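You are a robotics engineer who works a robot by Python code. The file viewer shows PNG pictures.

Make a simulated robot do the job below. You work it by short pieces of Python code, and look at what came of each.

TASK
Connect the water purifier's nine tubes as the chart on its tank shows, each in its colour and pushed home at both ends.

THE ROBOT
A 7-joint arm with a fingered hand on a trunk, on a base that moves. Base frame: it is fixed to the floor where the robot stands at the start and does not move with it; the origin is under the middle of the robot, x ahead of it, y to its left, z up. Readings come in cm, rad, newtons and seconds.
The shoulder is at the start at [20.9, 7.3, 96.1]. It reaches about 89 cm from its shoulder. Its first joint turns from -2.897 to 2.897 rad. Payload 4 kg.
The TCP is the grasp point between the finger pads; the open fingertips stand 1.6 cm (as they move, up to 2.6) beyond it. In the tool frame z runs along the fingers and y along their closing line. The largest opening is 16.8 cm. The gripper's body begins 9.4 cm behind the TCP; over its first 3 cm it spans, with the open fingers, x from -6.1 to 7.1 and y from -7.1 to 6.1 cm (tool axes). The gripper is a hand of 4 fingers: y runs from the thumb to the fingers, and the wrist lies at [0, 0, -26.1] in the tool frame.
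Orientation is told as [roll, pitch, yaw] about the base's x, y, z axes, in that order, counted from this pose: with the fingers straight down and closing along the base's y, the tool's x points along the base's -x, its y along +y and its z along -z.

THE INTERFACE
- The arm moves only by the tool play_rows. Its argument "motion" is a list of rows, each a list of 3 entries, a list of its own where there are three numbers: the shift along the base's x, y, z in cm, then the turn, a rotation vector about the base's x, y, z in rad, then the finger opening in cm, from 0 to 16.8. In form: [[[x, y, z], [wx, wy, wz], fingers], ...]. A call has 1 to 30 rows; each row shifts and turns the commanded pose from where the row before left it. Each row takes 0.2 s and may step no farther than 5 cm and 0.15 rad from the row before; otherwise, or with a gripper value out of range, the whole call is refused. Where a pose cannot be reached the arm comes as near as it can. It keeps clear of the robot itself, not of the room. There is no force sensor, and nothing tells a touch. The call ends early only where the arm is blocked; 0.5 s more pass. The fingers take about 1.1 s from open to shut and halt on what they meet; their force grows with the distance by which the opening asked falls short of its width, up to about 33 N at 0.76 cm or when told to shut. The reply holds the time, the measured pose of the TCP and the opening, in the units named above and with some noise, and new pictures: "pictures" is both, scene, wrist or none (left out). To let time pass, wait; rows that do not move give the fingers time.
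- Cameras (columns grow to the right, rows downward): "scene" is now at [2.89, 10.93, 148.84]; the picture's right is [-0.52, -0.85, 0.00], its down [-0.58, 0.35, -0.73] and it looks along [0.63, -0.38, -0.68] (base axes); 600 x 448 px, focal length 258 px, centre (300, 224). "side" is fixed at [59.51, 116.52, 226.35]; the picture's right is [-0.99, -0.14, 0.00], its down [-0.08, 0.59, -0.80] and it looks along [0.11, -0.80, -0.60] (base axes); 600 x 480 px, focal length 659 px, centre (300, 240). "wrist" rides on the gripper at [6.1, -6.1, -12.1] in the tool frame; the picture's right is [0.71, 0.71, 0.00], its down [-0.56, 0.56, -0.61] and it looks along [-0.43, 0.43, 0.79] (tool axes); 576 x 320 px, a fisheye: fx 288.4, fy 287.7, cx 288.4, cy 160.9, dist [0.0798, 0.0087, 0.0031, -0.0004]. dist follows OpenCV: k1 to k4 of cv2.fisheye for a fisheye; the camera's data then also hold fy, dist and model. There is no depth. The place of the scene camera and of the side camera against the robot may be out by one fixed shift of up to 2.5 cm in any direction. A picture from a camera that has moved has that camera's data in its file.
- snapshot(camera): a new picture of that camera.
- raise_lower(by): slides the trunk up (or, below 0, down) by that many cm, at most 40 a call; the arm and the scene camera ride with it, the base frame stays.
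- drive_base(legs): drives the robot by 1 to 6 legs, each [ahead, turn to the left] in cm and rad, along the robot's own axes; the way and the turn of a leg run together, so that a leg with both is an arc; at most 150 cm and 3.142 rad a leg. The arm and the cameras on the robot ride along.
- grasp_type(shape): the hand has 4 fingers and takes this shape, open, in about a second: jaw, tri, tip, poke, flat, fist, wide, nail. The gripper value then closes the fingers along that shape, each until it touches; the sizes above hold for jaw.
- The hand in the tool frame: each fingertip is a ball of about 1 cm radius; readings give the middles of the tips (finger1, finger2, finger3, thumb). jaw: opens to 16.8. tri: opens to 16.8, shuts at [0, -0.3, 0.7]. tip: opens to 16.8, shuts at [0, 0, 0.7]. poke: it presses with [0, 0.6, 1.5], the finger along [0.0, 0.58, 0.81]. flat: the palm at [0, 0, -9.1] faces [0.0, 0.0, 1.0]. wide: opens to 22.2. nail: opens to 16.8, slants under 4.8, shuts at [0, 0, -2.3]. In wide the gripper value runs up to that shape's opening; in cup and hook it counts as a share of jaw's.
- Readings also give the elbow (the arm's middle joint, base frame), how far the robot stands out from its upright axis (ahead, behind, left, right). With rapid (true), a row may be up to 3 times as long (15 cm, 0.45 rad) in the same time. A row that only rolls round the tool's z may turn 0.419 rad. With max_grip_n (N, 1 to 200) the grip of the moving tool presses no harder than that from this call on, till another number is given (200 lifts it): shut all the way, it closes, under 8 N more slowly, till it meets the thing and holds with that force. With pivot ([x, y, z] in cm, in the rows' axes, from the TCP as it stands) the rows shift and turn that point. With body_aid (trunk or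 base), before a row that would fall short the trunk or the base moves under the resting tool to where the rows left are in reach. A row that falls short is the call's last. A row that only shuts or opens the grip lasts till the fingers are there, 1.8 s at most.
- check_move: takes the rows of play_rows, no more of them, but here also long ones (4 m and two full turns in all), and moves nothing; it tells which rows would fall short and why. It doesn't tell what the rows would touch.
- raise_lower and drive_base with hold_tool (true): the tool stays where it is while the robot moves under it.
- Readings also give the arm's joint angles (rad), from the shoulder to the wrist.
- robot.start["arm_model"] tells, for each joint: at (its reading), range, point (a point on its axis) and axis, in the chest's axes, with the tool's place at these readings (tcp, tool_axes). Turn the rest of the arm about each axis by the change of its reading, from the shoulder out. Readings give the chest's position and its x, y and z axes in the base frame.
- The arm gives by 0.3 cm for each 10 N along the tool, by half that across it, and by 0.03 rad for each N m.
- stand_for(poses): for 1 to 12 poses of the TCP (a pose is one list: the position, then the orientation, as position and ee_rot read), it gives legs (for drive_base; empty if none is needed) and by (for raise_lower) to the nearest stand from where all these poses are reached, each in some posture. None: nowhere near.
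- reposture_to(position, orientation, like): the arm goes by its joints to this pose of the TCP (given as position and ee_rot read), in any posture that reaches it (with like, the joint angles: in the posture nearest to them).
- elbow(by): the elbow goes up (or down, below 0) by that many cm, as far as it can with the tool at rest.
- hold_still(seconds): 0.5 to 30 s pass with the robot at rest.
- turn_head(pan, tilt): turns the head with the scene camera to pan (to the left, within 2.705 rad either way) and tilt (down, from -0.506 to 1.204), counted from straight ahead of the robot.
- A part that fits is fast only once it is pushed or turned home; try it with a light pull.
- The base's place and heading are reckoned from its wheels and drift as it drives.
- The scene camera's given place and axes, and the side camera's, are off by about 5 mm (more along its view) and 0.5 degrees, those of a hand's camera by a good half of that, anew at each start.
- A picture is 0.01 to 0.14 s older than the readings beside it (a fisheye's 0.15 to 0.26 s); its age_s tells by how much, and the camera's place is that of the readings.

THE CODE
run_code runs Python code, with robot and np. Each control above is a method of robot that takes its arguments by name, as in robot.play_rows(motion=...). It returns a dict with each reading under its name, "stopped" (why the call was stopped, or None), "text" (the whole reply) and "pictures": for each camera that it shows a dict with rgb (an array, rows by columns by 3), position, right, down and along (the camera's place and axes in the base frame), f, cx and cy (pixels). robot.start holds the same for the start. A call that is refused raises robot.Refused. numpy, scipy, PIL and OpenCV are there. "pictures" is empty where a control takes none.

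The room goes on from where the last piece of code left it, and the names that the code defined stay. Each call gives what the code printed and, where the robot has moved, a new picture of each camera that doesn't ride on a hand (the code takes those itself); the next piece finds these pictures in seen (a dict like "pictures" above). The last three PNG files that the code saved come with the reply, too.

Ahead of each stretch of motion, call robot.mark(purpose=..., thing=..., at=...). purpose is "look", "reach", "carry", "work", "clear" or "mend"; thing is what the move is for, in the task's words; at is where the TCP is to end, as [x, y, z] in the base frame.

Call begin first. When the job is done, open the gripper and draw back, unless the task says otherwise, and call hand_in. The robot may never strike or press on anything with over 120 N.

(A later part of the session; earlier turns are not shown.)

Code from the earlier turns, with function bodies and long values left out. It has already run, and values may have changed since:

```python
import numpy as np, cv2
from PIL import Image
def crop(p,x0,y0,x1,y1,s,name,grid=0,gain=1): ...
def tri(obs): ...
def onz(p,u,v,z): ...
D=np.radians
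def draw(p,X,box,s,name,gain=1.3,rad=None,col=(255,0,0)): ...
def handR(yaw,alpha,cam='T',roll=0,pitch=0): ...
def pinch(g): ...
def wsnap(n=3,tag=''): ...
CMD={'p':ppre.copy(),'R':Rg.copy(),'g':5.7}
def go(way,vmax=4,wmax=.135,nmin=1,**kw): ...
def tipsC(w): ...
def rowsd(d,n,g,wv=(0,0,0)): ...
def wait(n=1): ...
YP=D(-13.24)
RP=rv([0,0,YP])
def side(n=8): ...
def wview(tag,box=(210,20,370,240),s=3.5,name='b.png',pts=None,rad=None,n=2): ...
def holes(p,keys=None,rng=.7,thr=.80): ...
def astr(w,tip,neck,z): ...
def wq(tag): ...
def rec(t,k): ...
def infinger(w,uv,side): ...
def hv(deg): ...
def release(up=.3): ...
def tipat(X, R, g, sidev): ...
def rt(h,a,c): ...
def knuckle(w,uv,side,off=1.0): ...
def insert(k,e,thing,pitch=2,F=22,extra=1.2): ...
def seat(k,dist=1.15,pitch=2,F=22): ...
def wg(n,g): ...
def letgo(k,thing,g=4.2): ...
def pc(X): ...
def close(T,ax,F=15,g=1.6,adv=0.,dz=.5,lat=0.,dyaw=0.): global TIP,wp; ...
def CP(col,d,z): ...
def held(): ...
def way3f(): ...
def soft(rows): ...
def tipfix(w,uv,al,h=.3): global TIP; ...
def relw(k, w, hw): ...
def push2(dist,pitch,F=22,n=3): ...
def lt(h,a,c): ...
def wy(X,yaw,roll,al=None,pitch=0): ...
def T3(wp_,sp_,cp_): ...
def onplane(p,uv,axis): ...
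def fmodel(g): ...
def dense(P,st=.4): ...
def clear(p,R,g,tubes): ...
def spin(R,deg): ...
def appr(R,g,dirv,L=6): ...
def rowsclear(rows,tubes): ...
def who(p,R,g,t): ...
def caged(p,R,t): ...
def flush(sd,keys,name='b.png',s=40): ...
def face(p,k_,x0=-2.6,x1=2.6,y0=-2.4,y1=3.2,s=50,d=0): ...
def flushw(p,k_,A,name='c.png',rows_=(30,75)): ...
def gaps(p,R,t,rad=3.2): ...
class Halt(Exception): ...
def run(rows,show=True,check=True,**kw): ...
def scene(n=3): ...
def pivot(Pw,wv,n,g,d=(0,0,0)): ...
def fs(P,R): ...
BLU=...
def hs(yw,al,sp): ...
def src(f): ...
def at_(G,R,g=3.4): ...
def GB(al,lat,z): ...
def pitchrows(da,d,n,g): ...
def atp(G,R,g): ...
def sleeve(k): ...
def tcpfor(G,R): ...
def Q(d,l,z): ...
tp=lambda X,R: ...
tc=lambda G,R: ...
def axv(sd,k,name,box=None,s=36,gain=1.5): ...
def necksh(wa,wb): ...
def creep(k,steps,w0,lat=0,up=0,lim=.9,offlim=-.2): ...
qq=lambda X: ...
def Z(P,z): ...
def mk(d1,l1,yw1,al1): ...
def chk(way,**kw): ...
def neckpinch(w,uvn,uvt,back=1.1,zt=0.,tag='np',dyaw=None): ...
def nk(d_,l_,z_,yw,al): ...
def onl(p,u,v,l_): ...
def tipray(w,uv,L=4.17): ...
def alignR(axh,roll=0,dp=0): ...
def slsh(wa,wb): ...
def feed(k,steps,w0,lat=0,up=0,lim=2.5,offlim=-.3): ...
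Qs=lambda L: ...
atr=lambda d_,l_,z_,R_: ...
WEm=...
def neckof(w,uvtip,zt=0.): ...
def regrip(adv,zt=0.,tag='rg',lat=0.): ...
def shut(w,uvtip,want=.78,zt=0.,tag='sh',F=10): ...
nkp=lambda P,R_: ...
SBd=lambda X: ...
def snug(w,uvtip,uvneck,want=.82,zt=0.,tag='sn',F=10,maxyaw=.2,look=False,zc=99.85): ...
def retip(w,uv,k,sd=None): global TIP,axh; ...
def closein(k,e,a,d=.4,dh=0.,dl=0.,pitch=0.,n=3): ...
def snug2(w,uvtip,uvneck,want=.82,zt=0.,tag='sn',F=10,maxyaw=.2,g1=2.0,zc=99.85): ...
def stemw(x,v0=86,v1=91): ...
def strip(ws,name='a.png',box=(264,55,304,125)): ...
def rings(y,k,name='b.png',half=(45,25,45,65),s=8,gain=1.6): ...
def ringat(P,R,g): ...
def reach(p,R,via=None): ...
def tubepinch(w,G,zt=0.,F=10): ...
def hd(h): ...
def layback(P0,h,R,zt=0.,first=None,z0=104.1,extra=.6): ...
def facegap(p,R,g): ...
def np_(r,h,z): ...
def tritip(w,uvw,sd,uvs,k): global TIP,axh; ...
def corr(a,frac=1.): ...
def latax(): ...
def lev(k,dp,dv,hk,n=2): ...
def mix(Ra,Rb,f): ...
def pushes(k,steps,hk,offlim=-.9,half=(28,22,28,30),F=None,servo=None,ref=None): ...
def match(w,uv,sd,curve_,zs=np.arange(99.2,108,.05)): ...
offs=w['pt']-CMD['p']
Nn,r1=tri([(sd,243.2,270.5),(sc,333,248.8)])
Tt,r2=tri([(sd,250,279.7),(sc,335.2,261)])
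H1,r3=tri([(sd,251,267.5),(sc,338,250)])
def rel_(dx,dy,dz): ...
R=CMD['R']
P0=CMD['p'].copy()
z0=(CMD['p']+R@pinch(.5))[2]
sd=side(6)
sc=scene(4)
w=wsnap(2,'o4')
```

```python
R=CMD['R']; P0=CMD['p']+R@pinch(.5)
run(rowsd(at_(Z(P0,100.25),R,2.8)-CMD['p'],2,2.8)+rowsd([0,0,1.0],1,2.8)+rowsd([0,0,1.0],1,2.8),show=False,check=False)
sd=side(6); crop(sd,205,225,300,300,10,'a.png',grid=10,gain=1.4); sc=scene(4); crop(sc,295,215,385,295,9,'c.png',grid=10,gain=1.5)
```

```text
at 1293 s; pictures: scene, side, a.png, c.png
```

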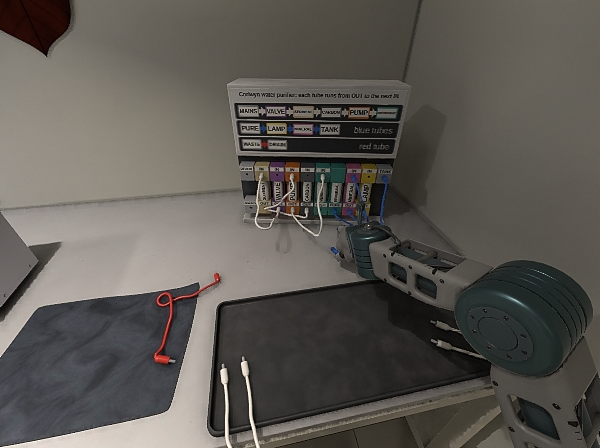

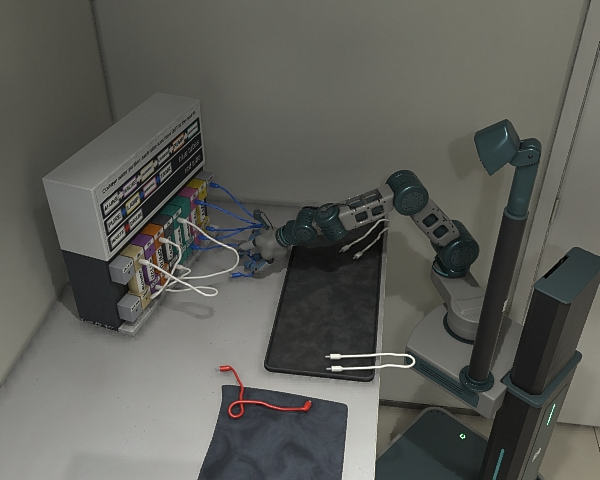

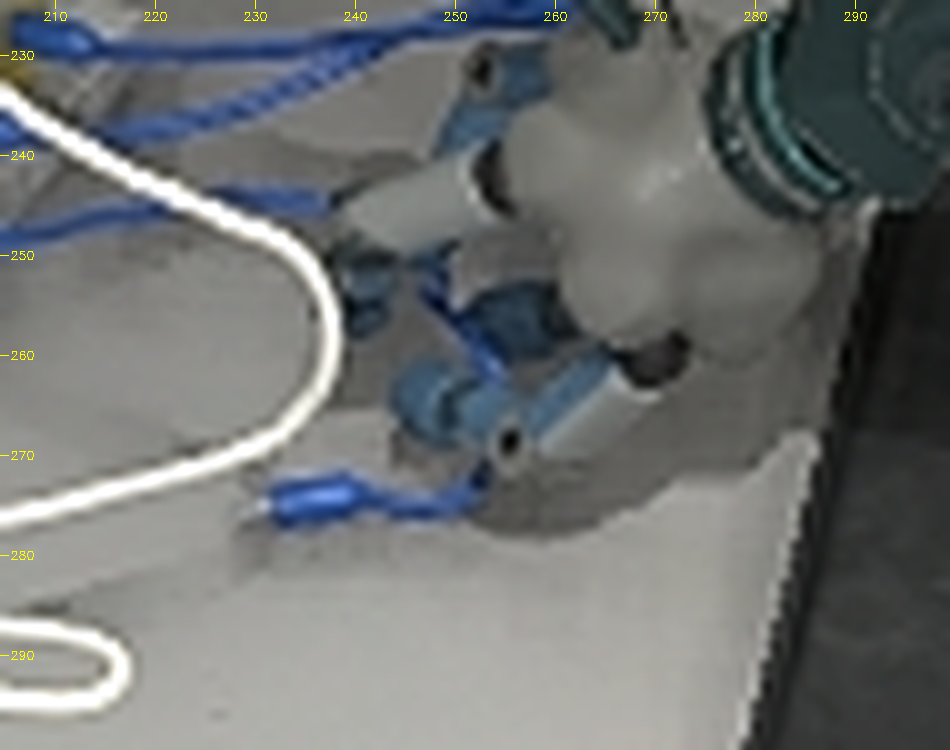

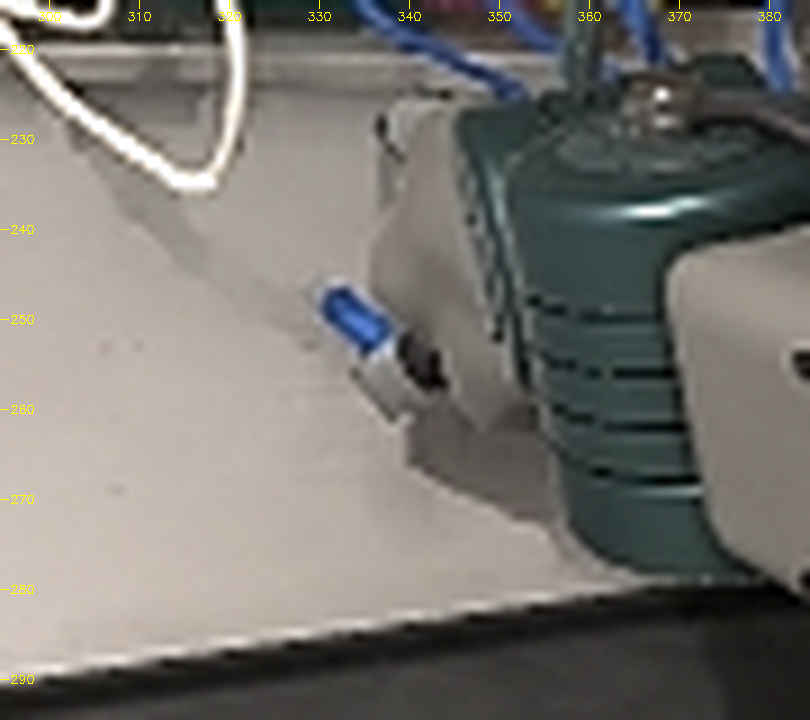

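```python
F1,r1=tri([(sd,231.9,275.2),(sc,331.5,247.3)]); print(F1,r1); print(tri([(sd,241.5,274),(sc,337,252.5)]))
F=onz(sd,231.9,275.2,99.75); N=onz(sd,242,274.2,99.75); print(F,N)
a=(F-N); a[2]=0; a/=np.linalg.norm(a); h=np.arctan2(a[1],a[0]); print(np.degrees(h))
robot.mark(purpose='reach',thing='blue tube plug (neck)',at=[float(x) for x in Z(N,102)])
R=handR(h,D(43)); Rm=mix(CMD['R'],R,.5)
print(clear(at_(Z(N-a*1.3-offs,102.0),R,3.0),R,3.,{'We':dense(WEm),'blu':np.array(BLU) if not isinstance(BLU,dict) else np.vstack(list(BLU.values()))}))
go([(at_(np.array([92.3,-33,102.8])-offs,Rm,3.0),Rm,3.0),(at_(Z(N-a*1.3-offs,102.2),R,3.0),R,3.0)],vmax=1.8,wmax=.11,show=False); run(wait(1),show=False)
w=wview('o5',box=(200,20,400,230),s=4); print(tipsC(w).round(2))
sd=side(6); crop(sd,205,225,300,300,10,'a.png',grid=10,gain=1.4)
```

```text
[ 97.11 -30.11  99.97] [0.11, 0.11]
(array([ 94.43, -31.12,  99.89]), [0.11, 0.11])
[ 97.11 -30.23  99.75] [ 94.23 -31.07  99.75]
16.34215630438692
{'We': 1.4, 'blu': 2.1, 'tab': 1.9, 'face': 13.4}
[[ 95.62 -32.28 104.57]
 [ 93.37 -33.06 102.03]
 [ 92.48 -29.68 102.12]
 [ 94.73 -29.12 104.55]]
at 1296 s; pictures: scene, side, b.png, a.png
```

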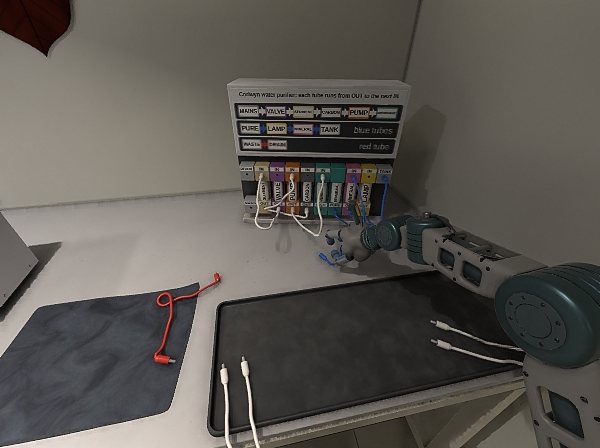

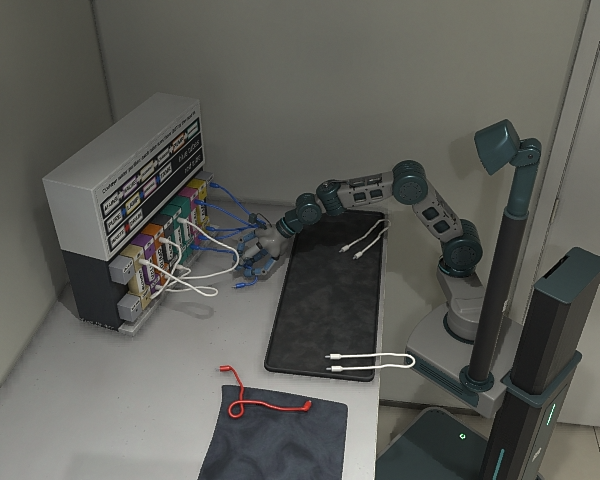

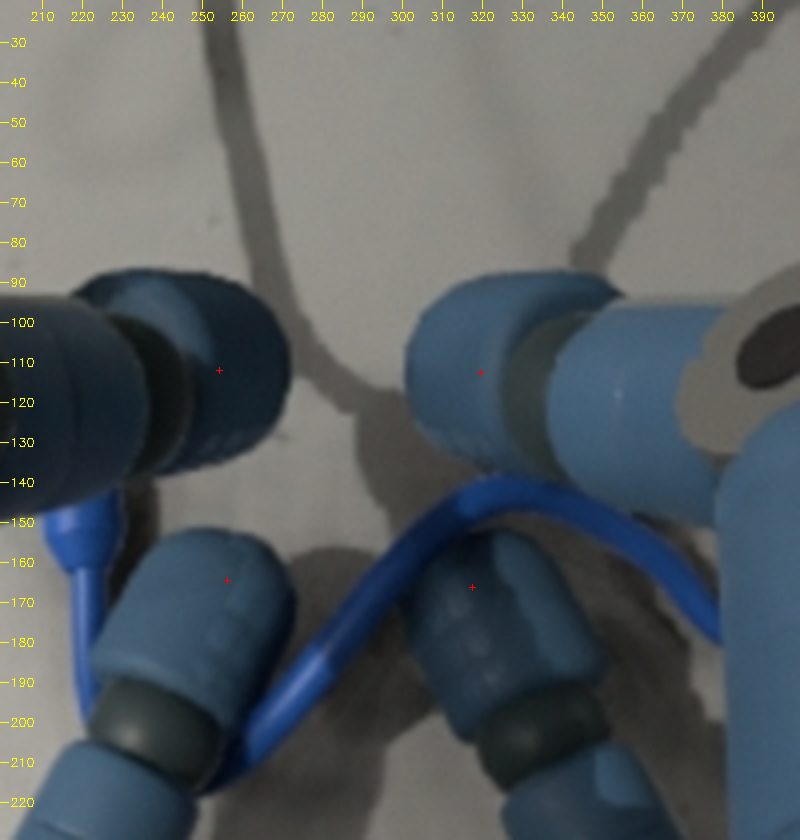

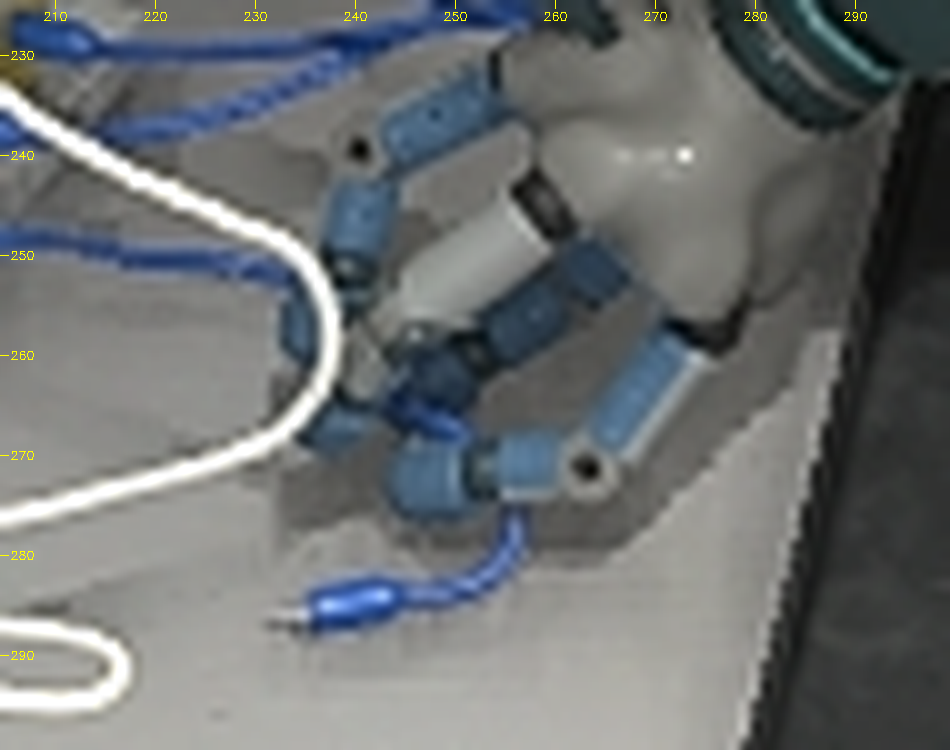

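```python
robot.mark(purpose='mend',thing='blue tube riding on a fingertip',at=[float(x) for x in CMD['p']-a*3])
R=CMD['R']; P0=CMD['p'].copy(); rt_=np.array([a[1],-a[0],0])
go([(P0-a*1.6+rt_*.3+[0,0,.3],R,3.4),(P0-a*3.0+[0,0,1.8],R,3.4)],vmax=1.5,show=False); run(wait(2),show=False)
w=wview('o6',box=(180,0,400,220),s=4); sd=side(6); crop(sd,205,225,300,300,10,'a.png',grid=10,gain=1.4)
```

```text
at 1298 s; pictures: scene, side, b.png, a.png
```

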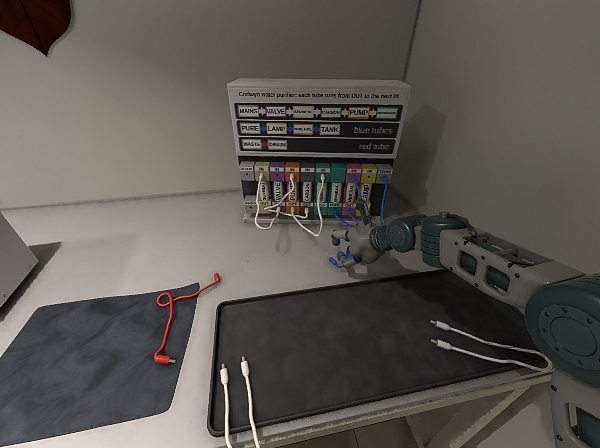

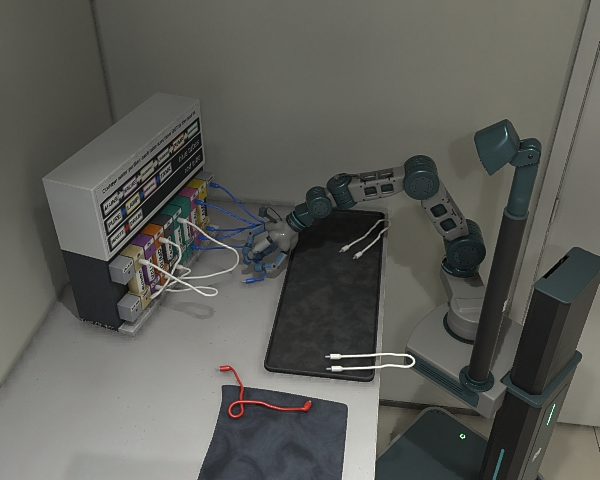

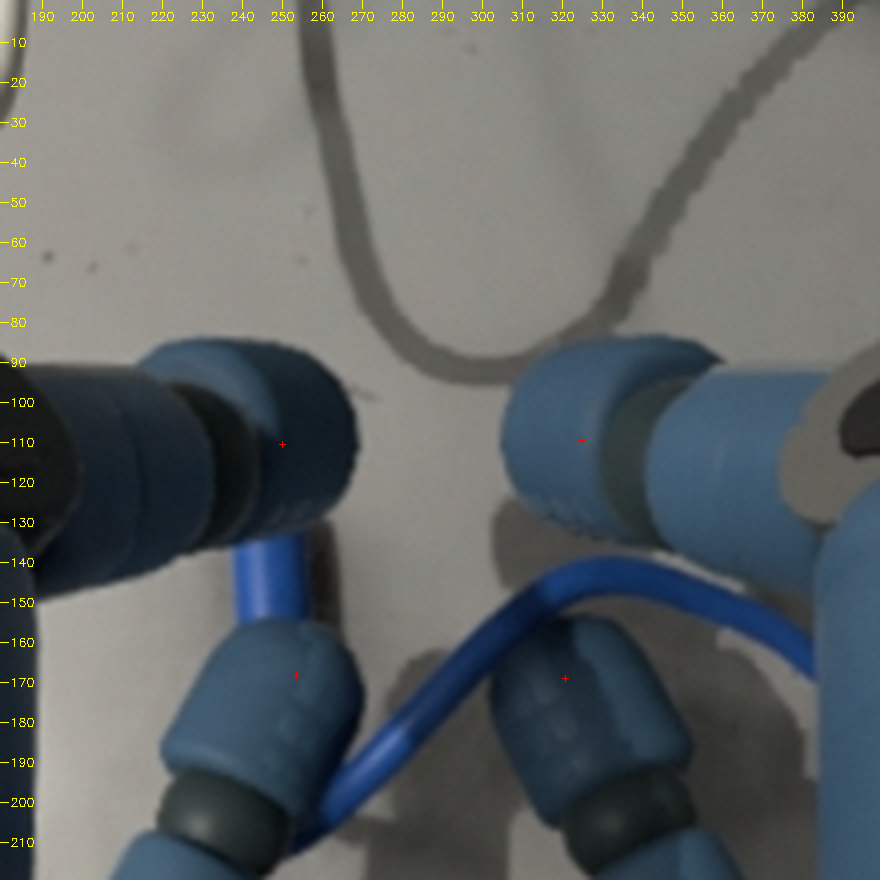

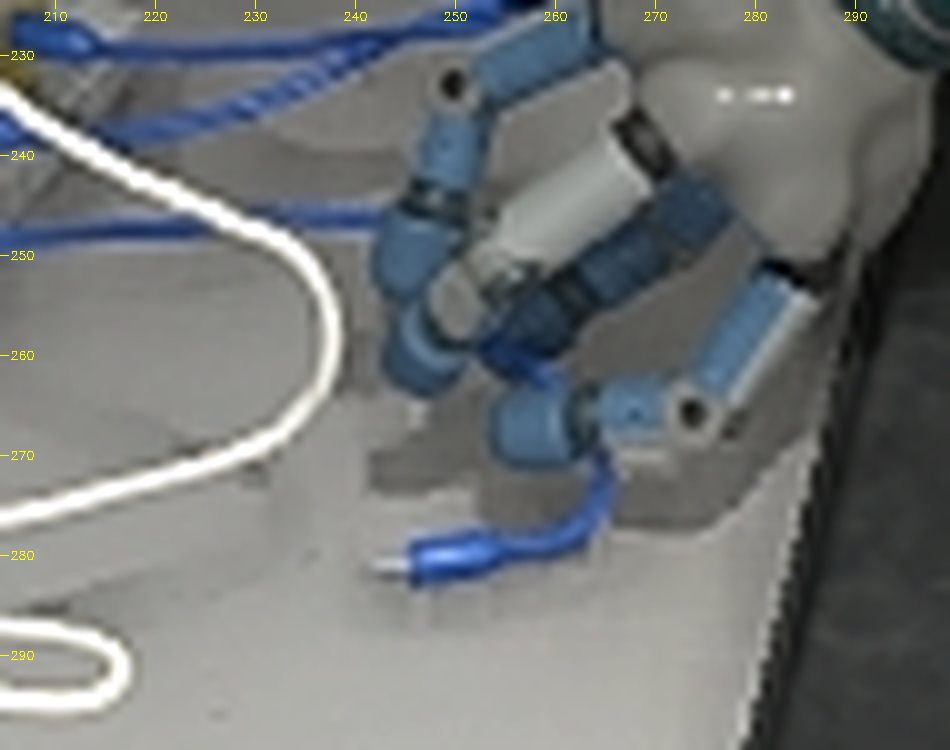

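```python
R=CMD['R']; Pt=CMD['p']+R@pinch(3.4); R2=handR(h,D(66))
go([(at_(Pt-a*.8+[0,0,.3],R2,5.),R2,5.)],vmax=1.8,wmax=.12,show=False); run(wait(1),show=False)
w=wview('o7',box=(180,40,400,260),s=4); sd=side(6); crop(sd,205,225,300,300,10,'a.png',grid=10,gain=1.4)
```

```text
at 1300 s; pictures: scene, side, b.png, a.png
```

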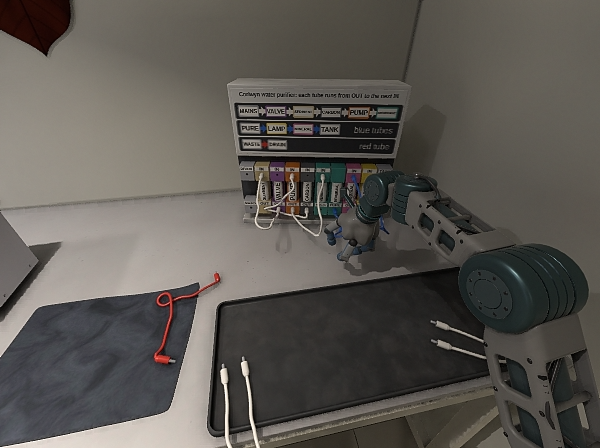

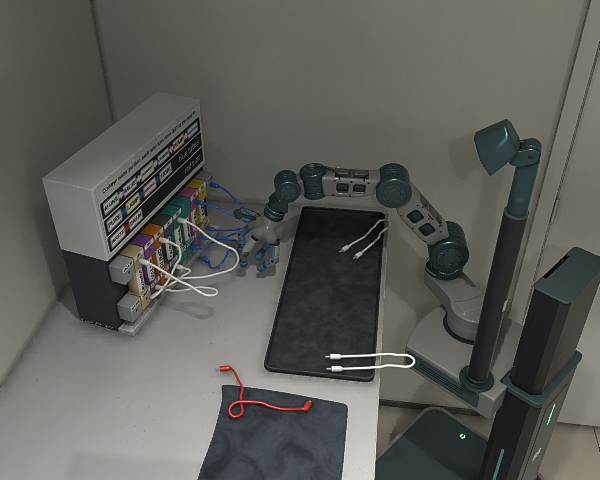

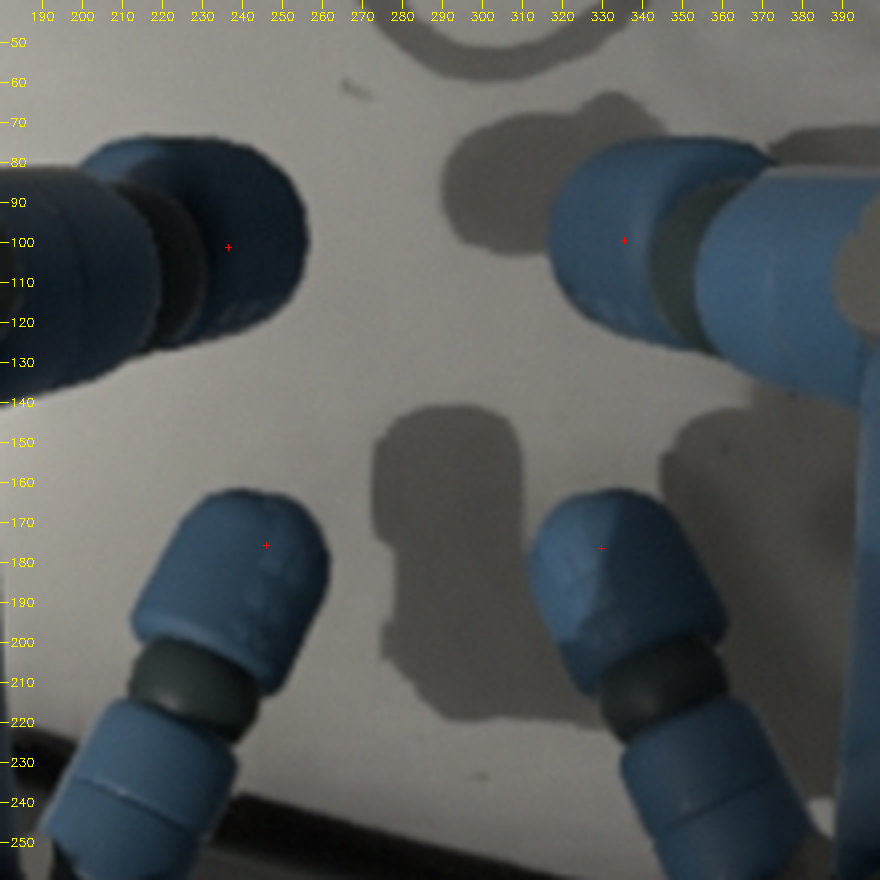

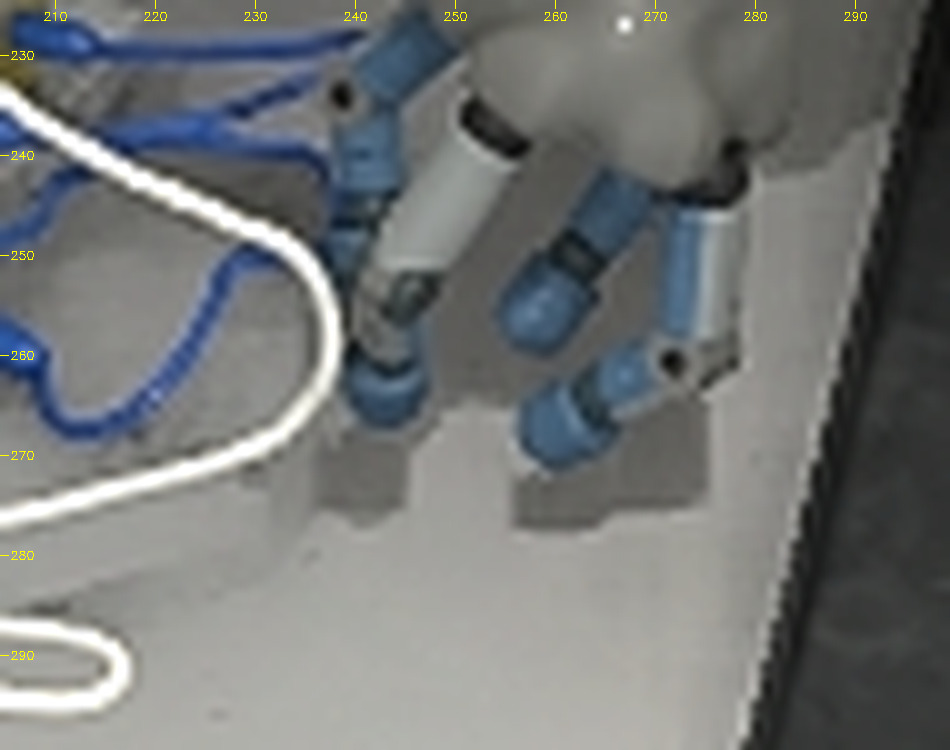

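```python
sd=side(10); crop(sd,180,220,260,285,13,'a.png',grid=5,gain=1.4); w=wsnap(3,'o8'); Image.fromarray(cv2.resize(np.clip(w['rgb']*1.6,0,255).astype(np.uint8),None,fx=2,fy=2,interpolation=cv2.INTER_CUBIC)).save('b.png')
for uv in [(200,257),(208,260),(209,265),(213,267.5),(219,265),(224,258),(228,250),(236,250),(237,241),(225,238.5),(212,242)]: print(uv,qq(onz(sd,*uv,99.5)).round(1))
```

```text
(200, 257) [[  0.7 -18.4  99.5]]
(208, 260) [[  3.7 -17.9  99.5]]
(209, 265) [[  5.1 -15.9  99.5]]
(213, 267.5) [[  6.8 -15.2  99.5]]
(219, 265) [[  7.9 -17.   99.5]]
(224, 258) [[  7.8 -20.6  99.5]]
(228, 250) [[  7.2 -24.7  99.5]]
(236, 250) [[  9.5 -25.6  99.5]]
(237, 241) [[  7.8 -30.   99.5]]
(225, 238.5) [[  3.6 -29.8  99.5]]
(212, 242) [[  0.6 -26.6  99.5]]
at 1300 s; pictures: a.png, b.png
```

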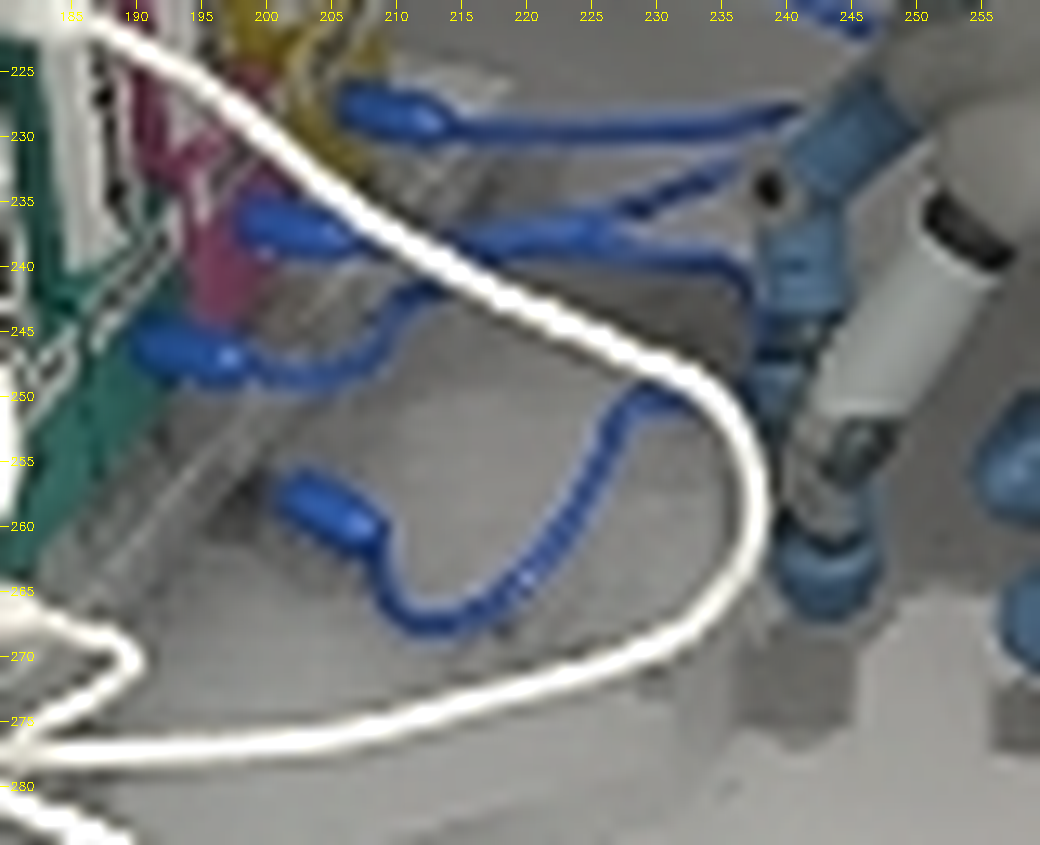

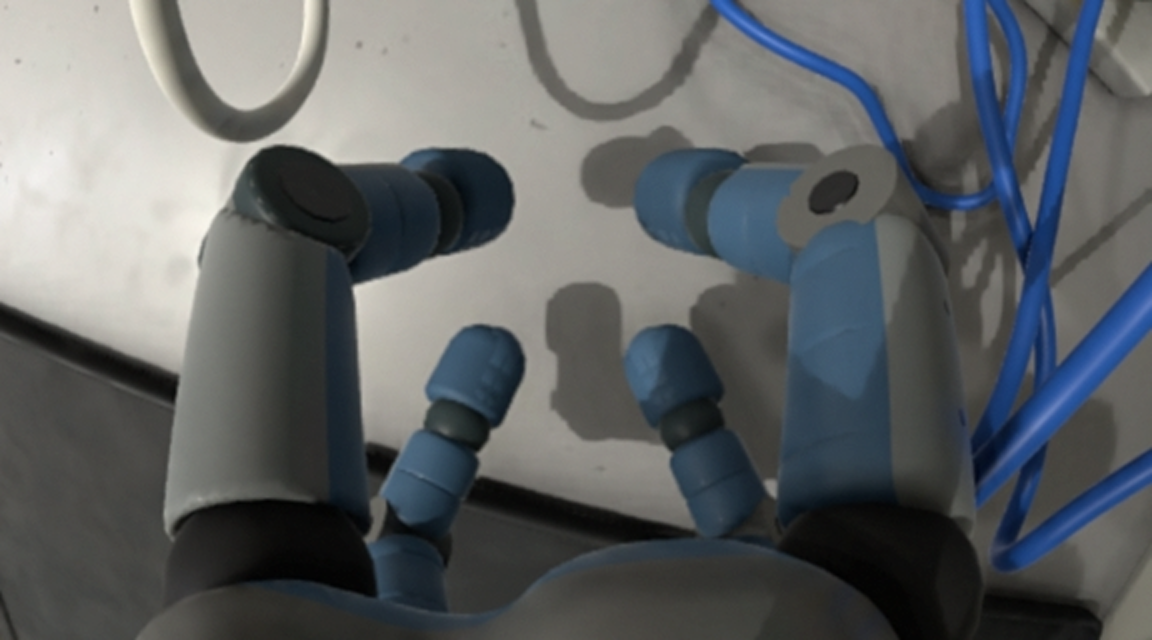

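```python
robot.mark(purpose='reach',thing='blue tube plug (neck)',at=[float(x) for x in Q(12,-14,104)])
R=handR(YP+D(-10),D(42)); Rm=mix(CMD['R'],R,.55)
go([(at_(Q(18,-15,104.2),Rm,3.6),Rm,3.6),(at_(Q(13,-13.6,103.3),R,3.0),R,3.0)],vmax=2.2,wmax=.12,show=False); run(wait(1),show=False)
w=wsnap(3,'o9'); ob=holes(w,['b5','b1'],thr=.7); print(ob); draw(w,tipsC(w),(200,0,520,200),3.5,'b.png',1.6)
sd=side(10); crop(sd,180,220,260,285,13,'a.png',grid=5,gain=1.4); print(qq(tipsC(w)))
```

```text
{}
[[ 11.14 -16.28 105.79]
 [ 13.51 -16.03 103.3 ]
 [ 12.74 -12.53 103.15]
 [ 10.45 -13.02 105.8 ]]
at 1302 s; pictures: scene, side, b.png, a.png
```

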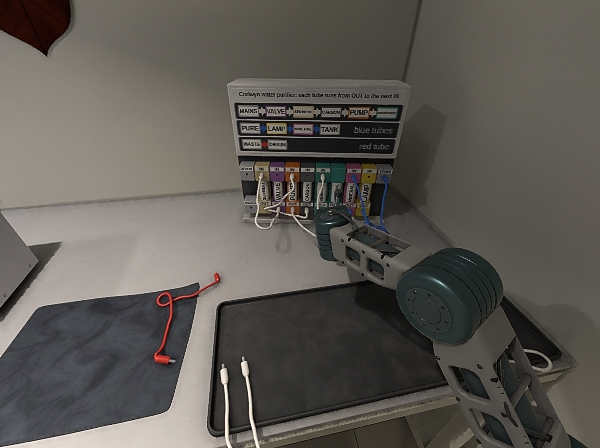

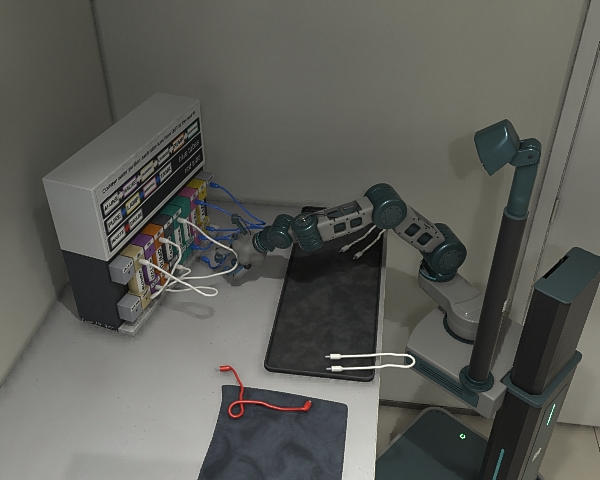

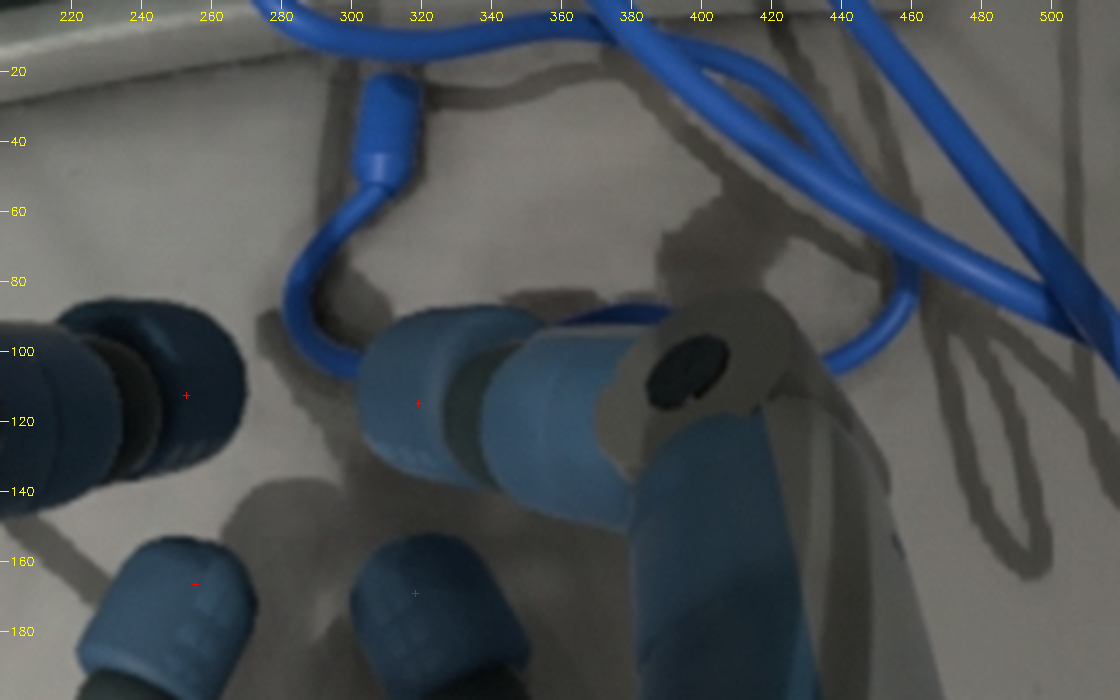

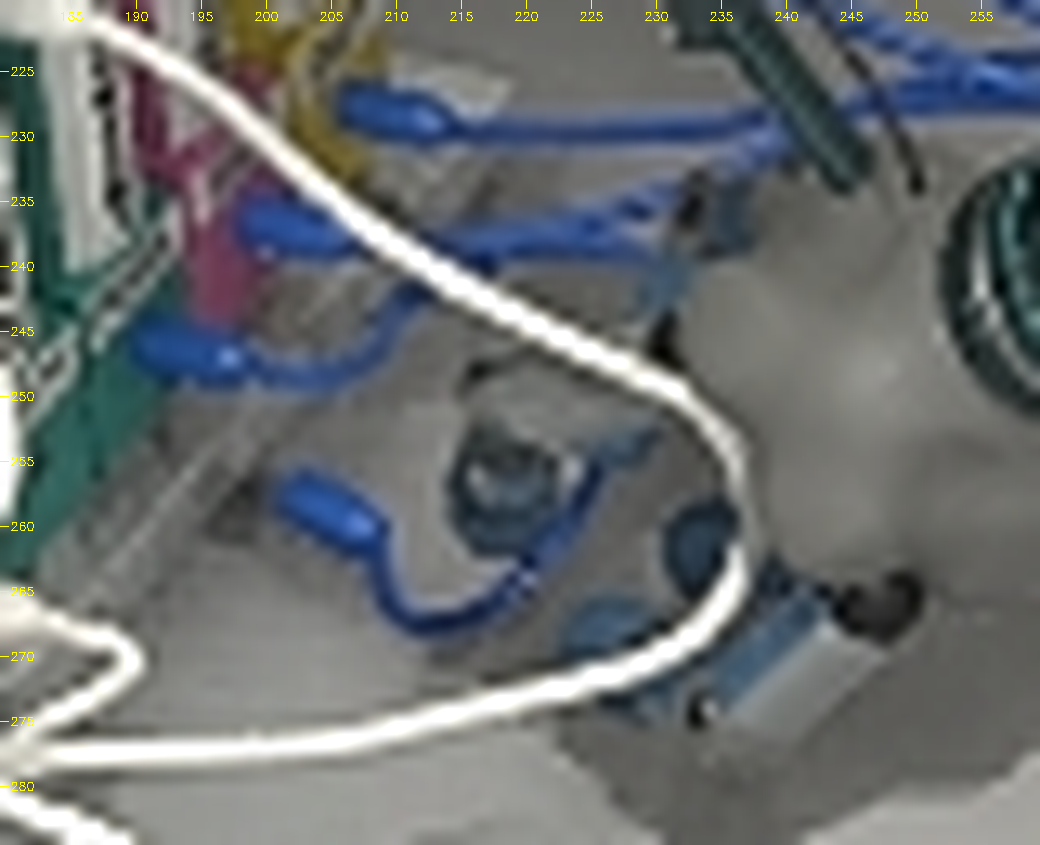

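```python
c1=[(201,257),(208,260.3),(208.5,264),(210,267),(213,267.7),(217,266),(221,262.5),(224,257),(226,252),(229,249.5),(234,250)]
E=[]
for uv in [(311,22),(308,53),(295,66),(286,78),(284,88),(290,99),(300,103)]:
    X,e_=match(w,uv,sd,c1); E.append(X); print(uv,qq(X).round(2),e_)
print(tri([(w,311,23),(sd,201.8,257)]),tri([(w,308.3,53),(sd,208.5,260.5)]))
print(qq(tri([(w,311,23),(sd,201.8,257)])[0]),qq(tri([(w,308.3,53),(sd,208.5,260.5)])[0]))
c2=[(199,248),(203,248.5),(207,247),(209.5,243.5),(213,241),(220,239),(230,239),(236,241)]
U=[]
for uv in [(277,0),(287,9),(305,13),(330,12),(360,7),(400,15),(420,25),(445,55),(460,80)]:
    X,e_=match(w,uv,sd,c2); U.append(X); print(uv,qq(X).round(2),e_)
```

```text
(311, 22) [[  1.08 -18.35  99.6 ]] 0.04
(308, 53) [[  3.89 -17.55  99.45]] 0.05
(295, 66) [[  4.75 -16.37  99.2 ]] 0.1
(286, 78) [[  5.66 -15.5   99.2 ]] 0.19
(284, 88) [[  6.56 -15.19  99.4 ]] 0.06
(290, 99) [[  7.78 -15.43 100.05]] 0.05
(300, 103) [[  8.39 -16.03 100.55]] 0.02
(array([108.11, -37.58,  99.8 ]), [0.03, 0.03]) (array([105.66, -36.2 ,  99.73]), [0.0, 0.0])
[[  1.36 -18.28  99.8 ]] [[  4.07 -17.52  99.73]]
(277, 0) [[  3.65 -15.34 105.8 ]] 0.05
(287, 9) [[  5.64 -15.6  107.3 ]] 0.02
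(305, 13) [[  4.54 -16.86 105.35]] 0.52
(330, 12) [[  6.66 -17.54 107.95]] 0.03
(360, 7) [[  0.13 -22.8   99.75]] 0.02
(400, 15) [[  2.84 -24.81 101.95]] 0.03
(420, 25) [[  3.56 -26.5  101.5 ]] 0.02
(445, 55) [[  6.28 -27.88 101.3 ]] 0.03
(460, 80) [[  7.86 -29.72  99.7 ]] 0.83
at 1302 s; pictures: none, as the robot has not moved
```

```python
offs=w['pt']-CMD['p']; offs[2]=0; print(RP.T@offs)
R=handR(YP+D(-26),D(43)); G=Q(6.1,-15.35,99.4); g=2.6
TBb={'b6':dense([Q(0,-15,106.05),Q(2.8,-15,106.05),Q(3.7,-15.3,105.8),Q(4.6,-16.8,105.3),Q(4.5,-19,104.3),Q(3.8,-22,103),Q(3,-24.8,102)]),'b4':dense([Q(0,-5,106),Q(5,-5,105.5)])}
print(clear(at_(Z(G,100.1),R,g),R,g,TBb),clear(at_(Z(G+hd(-26)*-1.2,101.8),R,g),R,g,TBb))
go([(at_(Z(G-offs-hd(-26)*3.0,102.2),R,g),R,g),(at_(Z(G-offs-hd(-26)*.6,101.4),R,g),R,g)],vmax=1.6,wmax=.1,show=False); run(wait(1),show=False)
w=wview('p1',box=(210,40,380,240),s=4.2); print(qq(tipsC(w)))
```

```text
[-0.04 -0.73  0.  ]
{'b6': 0.2, 'b4': 5.6, 'tab': -0.0, 'face': 2.5} {'b6': 0.4, 'b4': 5.4, 'tab': 1.7, 'face': 3.6}
[[  5.51 -17.33 103.8 ]
 [  7.42 -16.3  101.36]
 [  6.05 -13.56 101.37]
 [  4.03 -14.33 103.72]]
at 1304 s; pictures: scene, side, b.png
```

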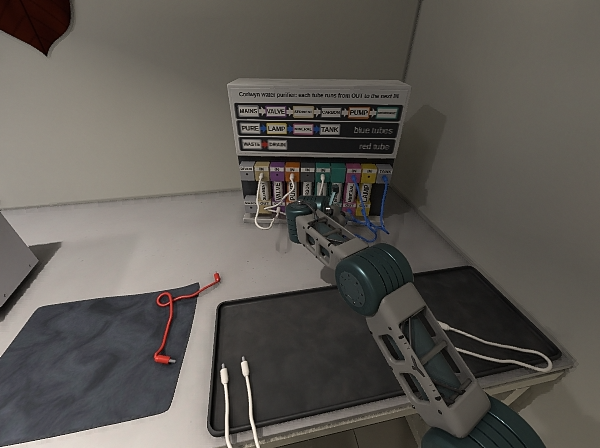

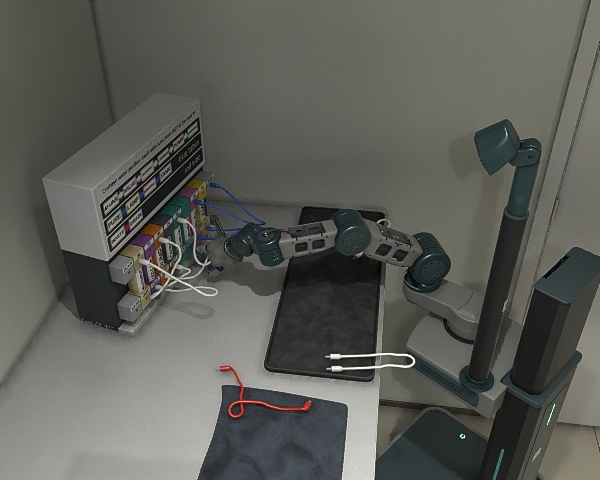

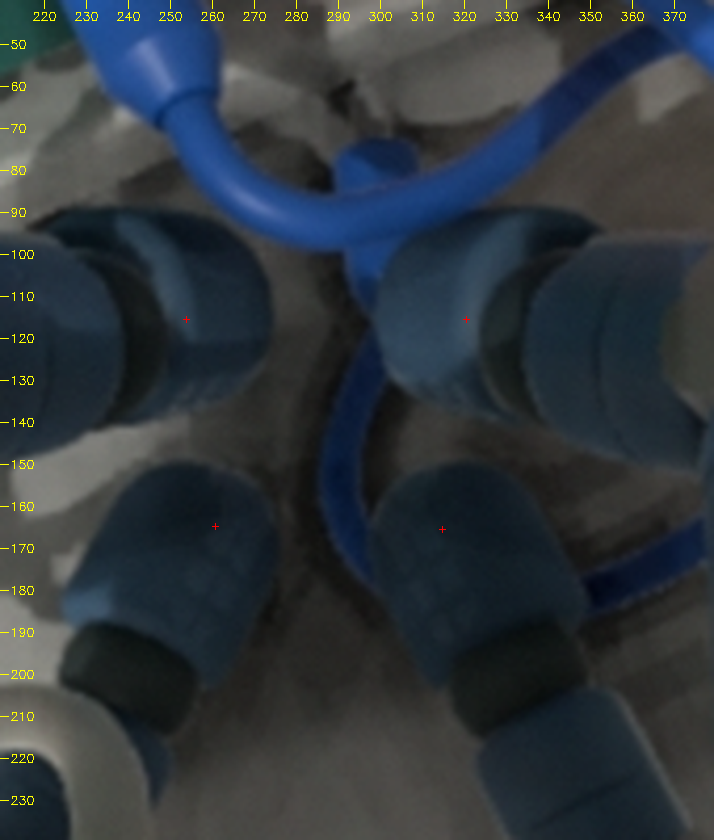

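```python
N=onz(w,302,116,99.7); T=onz(w,298.5,73,99.9); print(qq(N),qq(T),[qq(onz(w,*uv,99.4)).round(2) for uv in((297,128),(292,142),(290.5,155),(294,172))])
RG={'p6':dense([Q(0,-15,106.05),Q(2.3,-15,106.05)]),'n6':dense([Q(2.8,-15,106.05),Q(3.5,-15.2,105.9)]),'p7':dense([Q(0,-20,106.05),Q(2.3,-20,106.05)]),'t6':TBb['b6'][9:]}
for hh in (-30,-22,-15):
  for al in (39,43):
    R=handR(YP+D(hh),D(al)); print(hh,al,[clear(at_(Z(N-.55*hd(-35),100.0),R,g_),R,g_,RG) for g_ in (1.7,.5)])
```

```text
[[  4.01 -17.26  99.7 ]] [[  1.23 -18.37  99.9 ]] [array([[  4.52, -16.66,  99.4 ]]), array([[  5.23, -15.96,  99.4 ]]), array([[  5.95, -15.5 ,  99.4 ]]), array([[  7.04, -15.22,  99.4 ]])]
-30 39 [{'p6': -0.0, 'n6': -0.3, 'p7': 2.3, 't6': -0.6, 'tab': -0.1, 'face': 1.5}, {'p6': 0.7, 'n6': 0.0, 'p7': 3.0, 't6': -0.0, 'tab': -0.1, 'face': 2.1}]
-30 43 [{'p6': -0.4, 'n6': -0.6, 'p7': 2.1, 't6': -0.8, 'tab': -0.1, 'face': 1.3}, {'p6': 0.3, 'n6': -0.3, 'p7': 2.7, 't6': -0.2, 'tab': -0.1, 'face': 2.1}]
-22 39 [{'p6': 0.3, 'n6': -0.2, 'p7': 2.0, 't6': -0.9, 'tab': -0.1, 'face': 1.5}, {'p6': 1.1, 'n6': 0.2, 'p7': 2.8, 't6': -0.2, 'tab': -0.1, 'face': 2.2}]
-22 43 [{'p6': -0.0, 'n6': -0.4, 'p7': 1.8, 't6': -1.0, 'tab': -0.1, 'face': 1.4}, {'p6': 0.7, 'n6': -0.1, 'p7': 2.5, 't6': -0.4, 'tab': -0.1, 'face': 2.1}]
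-15 39 [{'p6': 0.6, 'n6': -0.1, 'p7': 1.8, 't6': -1.0, 'tab': -0.1, 'face': 1.6}, {'p6': 1.3, 'n6': 0.4, 'p7': 2.5, 't6': -0.4, 'tab': -0.1, 'face': 2.2}]
-15 43 [{'p6': 0.3, 'n6': -0.3, 'p7': 1.5, 't6': -1.0, 'tab': -0.1, 'face': 1.5}, {'p6': 1.0, 'n6': 0.1, 'p7': 2.2, 't6': -0.6, 'tab': -0.1, 'face': 2.1}]
at 1304 s; pictures: none, as the robot has not moved
```

```python
offs=(w['pt']+w['Rt']@pinch(2.6))-(CMD['p']+CMD['R']@pinch(2.6)); offs[2]=0
R=handR(YP+D(-24),D(40.5))
go([(at_(Q(5.8,-15.55,100.8)-offs,R,2.2),R,2.2),(at_(Q(5.45,-15.8,100.0)-offs,R,1.7),R,1.7)],vmax=1.0,wmax=.06,show=False)
w1=wview('p2',box=(230,50,350,200),s=5,name='a.png')
run(rowsd(at_(Q(4.45,-16.7,100.0)-offs,R,1.7)-CMD['p'],3,1.7)+wg(1,1.7),show=False)
w=wview('p3',box=(230,50,350,200),s=5); print(qq(tipsC(w)))
```

```text
[[  3.81 -18.05 102.01]
 [  5.33 -17.72 100.  ]
 [  4.3  -15.07 100.07]
 [  2.72 -15.85 102.07]]
at 1307 s; pictures: scene, side, a.png, b.png
```

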